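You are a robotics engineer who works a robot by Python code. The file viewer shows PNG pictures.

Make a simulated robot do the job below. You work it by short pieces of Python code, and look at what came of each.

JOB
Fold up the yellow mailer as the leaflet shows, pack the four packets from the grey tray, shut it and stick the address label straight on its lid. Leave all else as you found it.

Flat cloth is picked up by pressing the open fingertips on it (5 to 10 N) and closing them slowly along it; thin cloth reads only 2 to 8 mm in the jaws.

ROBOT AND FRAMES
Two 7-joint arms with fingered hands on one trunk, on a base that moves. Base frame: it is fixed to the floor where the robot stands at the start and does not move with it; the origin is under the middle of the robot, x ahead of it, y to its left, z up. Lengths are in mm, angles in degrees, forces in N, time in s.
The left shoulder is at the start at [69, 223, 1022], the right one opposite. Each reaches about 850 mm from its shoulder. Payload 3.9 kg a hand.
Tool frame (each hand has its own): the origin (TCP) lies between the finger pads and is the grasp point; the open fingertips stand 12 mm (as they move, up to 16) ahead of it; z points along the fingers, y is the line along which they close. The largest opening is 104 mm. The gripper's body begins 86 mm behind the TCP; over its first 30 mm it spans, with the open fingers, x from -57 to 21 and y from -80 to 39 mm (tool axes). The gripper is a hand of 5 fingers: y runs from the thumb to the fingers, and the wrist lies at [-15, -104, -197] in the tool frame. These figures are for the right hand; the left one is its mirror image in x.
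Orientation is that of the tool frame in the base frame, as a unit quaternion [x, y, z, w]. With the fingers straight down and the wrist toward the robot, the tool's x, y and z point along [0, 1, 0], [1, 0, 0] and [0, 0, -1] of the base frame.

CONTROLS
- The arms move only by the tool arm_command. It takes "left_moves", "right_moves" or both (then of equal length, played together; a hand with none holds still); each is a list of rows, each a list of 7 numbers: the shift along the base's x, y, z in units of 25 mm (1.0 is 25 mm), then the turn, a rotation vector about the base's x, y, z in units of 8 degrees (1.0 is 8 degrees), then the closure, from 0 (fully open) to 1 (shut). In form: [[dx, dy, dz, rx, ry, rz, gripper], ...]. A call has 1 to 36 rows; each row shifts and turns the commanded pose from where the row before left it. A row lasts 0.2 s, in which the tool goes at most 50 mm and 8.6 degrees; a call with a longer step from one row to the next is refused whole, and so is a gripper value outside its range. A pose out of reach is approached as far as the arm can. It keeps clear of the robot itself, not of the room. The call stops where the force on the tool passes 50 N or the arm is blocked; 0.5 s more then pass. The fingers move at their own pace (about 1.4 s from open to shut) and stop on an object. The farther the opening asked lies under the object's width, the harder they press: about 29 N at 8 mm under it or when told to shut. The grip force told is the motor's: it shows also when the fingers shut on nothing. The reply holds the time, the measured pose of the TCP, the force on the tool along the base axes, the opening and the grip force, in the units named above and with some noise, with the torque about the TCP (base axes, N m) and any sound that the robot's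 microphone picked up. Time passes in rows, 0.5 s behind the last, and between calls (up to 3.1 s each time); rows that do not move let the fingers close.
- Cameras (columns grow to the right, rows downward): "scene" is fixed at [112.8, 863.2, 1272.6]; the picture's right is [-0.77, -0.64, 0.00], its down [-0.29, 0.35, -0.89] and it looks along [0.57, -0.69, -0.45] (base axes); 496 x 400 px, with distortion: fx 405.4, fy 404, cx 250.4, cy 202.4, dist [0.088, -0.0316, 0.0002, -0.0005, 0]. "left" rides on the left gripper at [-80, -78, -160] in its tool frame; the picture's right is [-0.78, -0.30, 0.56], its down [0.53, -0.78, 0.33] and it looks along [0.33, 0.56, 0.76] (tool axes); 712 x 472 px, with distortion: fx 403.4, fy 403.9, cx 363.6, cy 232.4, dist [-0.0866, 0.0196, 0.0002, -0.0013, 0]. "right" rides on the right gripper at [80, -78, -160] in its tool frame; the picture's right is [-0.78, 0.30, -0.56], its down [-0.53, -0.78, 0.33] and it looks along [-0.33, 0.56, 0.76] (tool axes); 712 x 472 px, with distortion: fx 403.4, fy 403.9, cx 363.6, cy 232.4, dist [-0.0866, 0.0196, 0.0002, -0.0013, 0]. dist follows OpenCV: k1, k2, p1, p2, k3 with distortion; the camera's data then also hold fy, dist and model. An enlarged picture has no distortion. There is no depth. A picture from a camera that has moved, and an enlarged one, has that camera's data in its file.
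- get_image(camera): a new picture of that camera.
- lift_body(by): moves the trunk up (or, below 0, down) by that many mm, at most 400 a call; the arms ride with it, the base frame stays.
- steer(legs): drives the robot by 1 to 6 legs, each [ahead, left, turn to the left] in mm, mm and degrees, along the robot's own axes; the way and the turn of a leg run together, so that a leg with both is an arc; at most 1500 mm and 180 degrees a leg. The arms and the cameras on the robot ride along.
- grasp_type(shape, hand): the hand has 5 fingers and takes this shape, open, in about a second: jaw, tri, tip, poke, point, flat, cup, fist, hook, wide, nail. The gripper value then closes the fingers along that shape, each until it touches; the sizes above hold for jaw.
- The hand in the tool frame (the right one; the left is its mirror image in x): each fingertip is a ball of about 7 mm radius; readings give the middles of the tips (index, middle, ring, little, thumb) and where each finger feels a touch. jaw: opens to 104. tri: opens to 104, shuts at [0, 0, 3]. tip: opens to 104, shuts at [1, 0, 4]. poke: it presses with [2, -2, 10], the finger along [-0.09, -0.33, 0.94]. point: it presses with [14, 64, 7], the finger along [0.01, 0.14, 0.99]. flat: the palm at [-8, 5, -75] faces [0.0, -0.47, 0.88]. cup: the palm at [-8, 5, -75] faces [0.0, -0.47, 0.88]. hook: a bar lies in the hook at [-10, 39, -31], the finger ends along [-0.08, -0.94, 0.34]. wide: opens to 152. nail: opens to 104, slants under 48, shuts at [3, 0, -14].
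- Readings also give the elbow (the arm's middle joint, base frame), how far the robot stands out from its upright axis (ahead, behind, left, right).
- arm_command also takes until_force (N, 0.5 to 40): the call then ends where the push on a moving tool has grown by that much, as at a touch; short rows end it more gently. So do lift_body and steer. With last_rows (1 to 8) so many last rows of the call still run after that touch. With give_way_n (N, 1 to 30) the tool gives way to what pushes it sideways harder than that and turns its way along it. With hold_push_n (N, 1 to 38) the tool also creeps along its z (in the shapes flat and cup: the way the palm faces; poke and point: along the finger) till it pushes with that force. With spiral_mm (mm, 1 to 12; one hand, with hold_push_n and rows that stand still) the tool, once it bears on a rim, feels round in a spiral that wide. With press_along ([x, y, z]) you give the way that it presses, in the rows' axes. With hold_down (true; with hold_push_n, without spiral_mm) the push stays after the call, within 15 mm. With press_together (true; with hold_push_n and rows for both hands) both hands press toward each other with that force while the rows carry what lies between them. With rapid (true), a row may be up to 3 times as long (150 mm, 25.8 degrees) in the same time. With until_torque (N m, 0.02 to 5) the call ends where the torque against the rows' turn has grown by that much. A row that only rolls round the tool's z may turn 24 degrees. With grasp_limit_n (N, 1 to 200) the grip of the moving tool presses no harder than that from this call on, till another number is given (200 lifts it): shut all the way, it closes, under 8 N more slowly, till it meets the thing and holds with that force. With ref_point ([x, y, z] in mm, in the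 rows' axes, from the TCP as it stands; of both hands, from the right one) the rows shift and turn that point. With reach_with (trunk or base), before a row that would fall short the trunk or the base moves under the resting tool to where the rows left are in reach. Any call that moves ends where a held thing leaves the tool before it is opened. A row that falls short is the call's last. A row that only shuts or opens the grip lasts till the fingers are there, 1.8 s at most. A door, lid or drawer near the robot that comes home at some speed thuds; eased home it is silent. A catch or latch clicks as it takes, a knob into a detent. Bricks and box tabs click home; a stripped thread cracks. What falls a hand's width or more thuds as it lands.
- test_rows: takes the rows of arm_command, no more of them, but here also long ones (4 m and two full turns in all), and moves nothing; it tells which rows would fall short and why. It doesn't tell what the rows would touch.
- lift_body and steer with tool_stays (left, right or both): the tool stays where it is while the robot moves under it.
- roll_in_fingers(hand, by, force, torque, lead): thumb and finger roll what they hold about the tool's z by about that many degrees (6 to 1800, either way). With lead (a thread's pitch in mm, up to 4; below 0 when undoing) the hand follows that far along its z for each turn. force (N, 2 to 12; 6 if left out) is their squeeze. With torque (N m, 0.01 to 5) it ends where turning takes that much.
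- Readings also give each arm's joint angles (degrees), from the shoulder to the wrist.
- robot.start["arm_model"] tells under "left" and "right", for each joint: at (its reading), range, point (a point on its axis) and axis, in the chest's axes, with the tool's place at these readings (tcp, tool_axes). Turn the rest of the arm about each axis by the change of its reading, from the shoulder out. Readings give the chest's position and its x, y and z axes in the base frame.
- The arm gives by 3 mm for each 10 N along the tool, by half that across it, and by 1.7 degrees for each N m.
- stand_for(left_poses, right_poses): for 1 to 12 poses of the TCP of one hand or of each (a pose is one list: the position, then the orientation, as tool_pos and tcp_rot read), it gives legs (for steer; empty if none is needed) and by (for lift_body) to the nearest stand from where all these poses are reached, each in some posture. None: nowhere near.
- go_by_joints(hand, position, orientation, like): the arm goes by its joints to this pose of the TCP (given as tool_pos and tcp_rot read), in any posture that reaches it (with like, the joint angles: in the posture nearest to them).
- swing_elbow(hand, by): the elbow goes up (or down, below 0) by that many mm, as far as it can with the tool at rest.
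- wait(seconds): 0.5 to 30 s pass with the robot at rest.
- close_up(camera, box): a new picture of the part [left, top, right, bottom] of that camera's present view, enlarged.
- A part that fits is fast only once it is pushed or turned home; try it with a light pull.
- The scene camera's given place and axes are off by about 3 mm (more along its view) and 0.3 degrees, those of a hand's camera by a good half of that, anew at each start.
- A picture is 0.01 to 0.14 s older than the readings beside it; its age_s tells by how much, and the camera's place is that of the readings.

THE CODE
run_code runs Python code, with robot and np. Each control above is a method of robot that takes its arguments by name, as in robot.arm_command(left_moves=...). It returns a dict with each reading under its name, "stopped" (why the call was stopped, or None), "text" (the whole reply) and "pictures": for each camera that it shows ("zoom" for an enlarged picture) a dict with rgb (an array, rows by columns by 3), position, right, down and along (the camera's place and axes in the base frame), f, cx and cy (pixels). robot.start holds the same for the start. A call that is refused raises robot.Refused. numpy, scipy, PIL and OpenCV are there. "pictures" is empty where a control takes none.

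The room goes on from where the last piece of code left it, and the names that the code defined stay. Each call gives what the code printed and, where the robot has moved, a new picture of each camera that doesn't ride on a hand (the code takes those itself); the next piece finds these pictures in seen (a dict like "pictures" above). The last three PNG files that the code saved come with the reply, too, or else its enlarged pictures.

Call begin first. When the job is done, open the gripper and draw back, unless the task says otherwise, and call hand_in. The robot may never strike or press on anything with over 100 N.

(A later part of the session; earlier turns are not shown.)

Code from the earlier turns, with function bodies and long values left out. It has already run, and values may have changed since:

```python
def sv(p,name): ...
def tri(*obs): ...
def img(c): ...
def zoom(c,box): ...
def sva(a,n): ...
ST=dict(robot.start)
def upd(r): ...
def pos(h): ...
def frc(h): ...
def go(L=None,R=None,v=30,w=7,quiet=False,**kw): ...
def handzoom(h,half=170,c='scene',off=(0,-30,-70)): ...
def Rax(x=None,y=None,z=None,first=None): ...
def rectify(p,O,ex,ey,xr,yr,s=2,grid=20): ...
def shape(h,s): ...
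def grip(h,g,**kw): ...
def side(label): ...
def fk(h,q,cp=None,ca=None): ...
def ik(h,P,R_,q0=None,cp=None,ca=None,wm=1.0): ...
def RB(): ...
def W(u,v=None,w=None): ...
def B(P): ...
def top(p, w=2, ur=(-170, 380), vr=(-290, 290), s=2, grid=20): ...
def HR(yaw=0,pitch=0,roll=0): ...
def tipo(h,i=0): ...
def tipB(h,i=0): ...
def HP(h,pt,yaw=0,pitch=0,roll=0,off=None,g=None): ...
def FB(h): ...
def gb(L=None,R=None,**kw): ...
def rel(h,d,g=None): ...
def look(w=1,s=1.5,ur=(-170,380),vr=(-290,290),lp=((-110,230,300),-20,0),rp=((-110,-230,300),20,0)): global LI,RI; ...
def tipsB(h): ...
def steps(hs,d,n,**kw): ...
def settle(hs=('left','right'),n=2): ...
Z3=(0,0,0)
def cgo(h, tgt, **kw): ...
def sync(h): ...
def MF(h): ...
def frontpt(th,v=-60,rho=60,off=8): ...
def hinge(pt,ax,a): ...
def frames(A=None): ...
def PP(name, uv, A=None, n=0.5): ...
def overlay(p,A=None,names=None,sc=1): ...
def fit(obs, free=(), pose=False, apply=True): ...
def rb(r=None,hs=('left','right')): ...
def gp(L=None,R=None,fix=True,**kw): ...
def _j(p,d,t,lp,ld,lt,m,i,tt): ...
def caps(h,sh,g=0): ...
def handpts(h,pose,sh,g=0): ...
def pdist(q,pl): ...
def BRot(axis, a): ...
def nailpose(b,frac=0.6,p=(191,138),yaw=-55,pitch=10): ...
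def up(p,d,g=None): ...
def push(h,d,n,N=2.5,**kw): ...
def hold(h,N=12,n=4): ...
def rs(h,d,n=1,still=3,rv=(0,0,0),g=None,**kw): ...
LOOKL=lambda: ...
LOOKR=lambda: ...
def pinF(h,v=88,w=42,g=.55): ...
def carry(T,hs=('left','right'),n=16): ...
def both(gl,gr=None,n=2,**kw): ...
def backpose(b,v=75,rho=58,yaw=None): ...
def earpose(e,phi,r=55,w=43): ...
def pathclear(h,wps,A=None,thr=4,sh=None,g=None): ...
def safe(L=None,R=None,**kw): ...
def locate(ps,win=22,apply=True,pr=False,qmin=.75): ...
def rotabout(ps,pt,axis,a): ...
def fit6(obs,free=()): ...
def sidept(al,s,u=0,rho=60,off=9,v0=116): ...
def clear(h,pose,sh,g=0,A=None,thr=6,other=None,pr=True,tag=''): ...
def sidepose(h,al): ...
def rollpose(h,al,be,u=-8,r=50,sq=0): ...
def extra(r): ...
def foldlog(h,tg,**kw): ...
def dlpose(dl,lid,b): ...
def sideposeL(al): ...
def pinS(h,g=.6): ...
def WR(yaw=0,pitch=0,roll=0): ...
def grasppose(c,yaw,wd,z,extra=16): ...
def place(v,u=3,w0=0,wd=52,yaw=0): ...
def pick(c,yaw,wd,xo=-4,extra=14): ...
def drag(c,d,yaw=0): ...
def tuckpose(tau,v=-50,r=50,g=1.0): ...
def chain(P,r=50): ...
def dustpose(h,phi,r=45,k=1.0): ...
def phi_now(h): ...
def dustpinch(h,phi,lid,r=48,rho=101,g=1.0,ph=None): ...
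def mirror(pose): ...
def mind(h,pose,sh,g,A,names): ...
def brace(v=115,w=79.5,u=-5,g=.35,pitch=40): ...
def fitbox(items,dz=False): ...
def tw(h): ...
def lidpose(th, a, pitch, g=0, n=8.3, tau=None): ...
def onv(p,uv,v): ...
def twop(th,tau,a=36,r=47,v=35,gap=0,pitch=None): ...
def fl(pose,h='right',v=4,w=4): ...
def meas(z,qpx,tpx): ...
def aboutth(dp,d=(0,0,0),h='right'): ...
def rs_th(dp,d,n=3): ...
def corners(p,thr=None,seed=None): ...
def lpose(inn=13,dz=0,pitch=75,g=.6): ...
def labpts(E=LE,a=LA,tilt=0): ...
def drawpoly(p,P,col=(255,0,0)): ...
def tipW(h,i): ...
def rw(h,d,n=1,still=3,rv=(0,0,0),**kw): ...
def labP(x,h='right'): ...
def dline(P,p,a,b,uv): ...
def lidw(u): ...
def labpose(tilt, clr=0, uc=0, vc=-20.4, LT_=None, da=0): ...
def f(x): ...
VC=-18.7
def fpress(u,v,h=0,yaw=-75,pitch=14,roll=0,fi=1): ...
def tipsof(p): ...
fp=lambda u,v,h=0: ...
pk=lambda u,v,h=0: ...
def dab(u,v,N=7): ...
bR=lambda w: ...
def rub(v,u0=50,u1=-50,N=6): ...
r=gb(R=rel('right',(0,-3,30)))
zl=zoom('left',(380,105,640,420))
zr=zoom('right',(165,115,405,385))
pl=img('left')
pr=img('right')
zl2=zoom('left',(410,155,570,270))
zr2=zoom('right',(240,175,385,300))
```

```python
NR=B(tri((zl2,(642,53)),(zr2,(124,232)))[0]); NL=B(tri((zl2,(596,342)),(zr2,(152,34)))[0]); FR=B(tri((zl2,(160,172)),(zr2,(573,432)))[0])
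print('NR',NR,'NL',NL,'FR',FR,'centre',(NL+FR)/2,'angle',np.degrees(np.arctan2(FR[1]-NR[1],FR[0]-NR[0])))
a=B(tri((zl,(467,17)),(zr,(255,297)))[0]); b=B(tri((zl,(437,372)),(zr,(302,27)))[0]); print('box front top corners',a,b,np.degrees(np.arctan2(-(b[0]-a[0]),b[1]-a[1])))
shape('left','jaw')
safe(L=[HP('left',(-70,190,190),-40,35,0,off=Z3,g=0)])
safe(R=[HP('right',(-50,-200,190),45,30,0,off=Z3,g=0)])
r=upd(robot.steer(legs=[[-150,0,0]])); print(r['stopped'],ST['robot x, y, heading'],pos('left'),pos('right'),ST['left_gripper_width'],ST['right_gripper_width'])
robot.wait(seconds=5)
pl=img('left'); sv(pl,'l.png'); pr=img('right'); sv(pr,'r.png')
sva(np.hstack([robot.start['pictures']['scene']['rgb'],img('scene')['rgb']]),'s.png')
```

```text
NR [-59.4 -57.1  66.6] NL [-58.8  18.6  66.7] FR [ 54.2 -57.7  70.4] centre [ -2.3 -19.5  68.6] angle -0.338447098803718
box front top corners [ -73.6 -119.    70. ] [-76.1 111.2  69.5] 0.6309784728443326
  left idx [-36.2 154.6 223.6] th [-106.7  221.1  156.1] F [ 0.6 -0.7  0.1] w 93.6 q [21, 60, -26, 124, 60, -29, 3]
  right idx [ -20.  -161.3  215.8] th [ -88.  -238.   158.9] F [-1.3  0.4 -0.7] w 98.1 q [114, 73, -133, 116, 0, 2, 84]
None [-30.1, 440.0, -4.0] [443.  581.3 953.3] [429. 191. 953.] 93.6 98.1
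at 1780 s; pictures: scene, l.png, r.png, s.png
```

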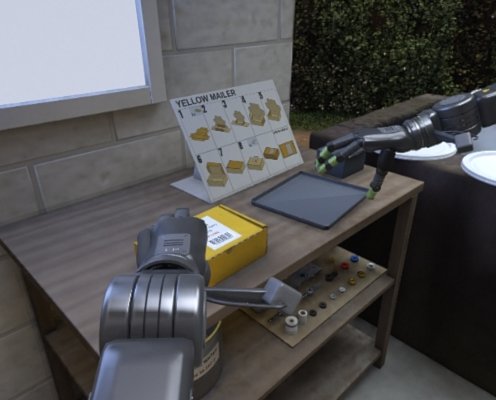

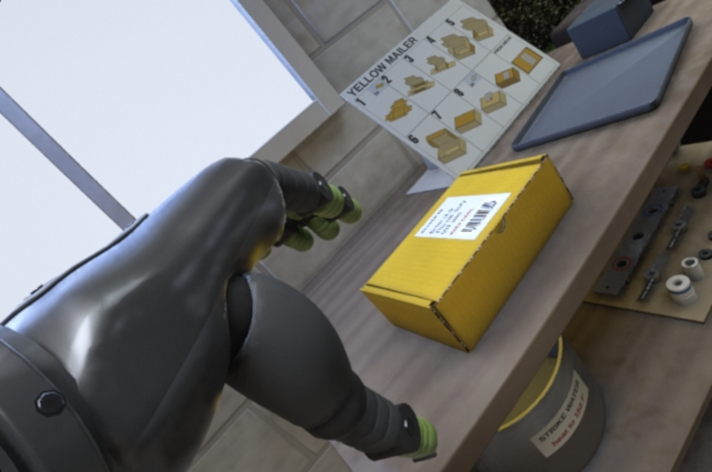

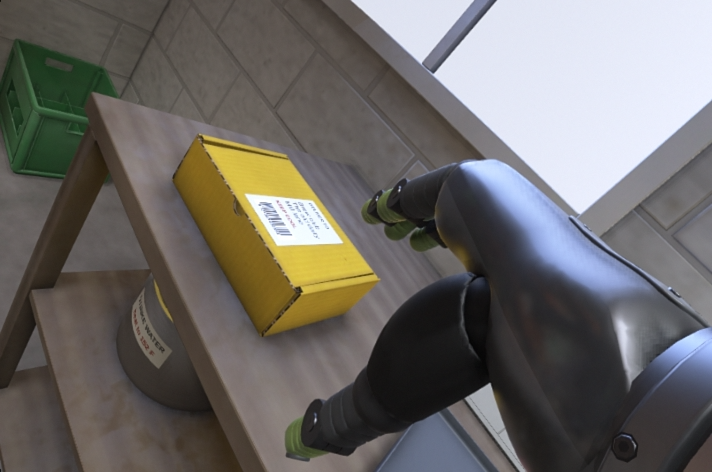

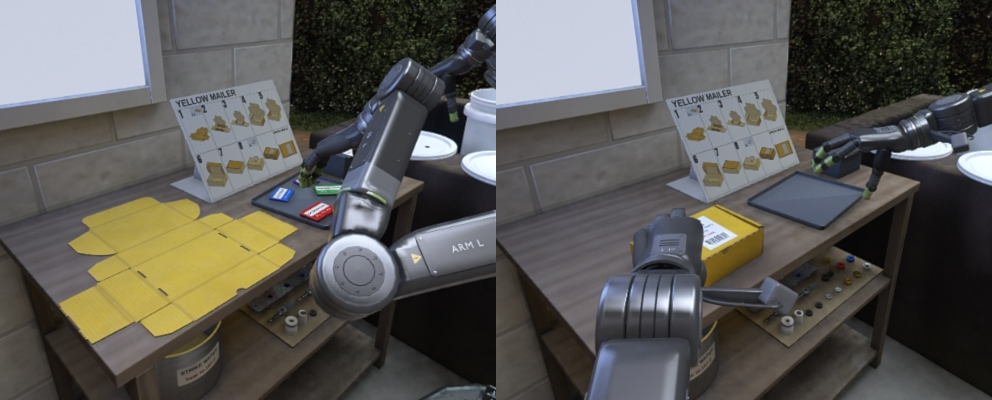

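Request:
hand_in()

```text
Handed in.
```

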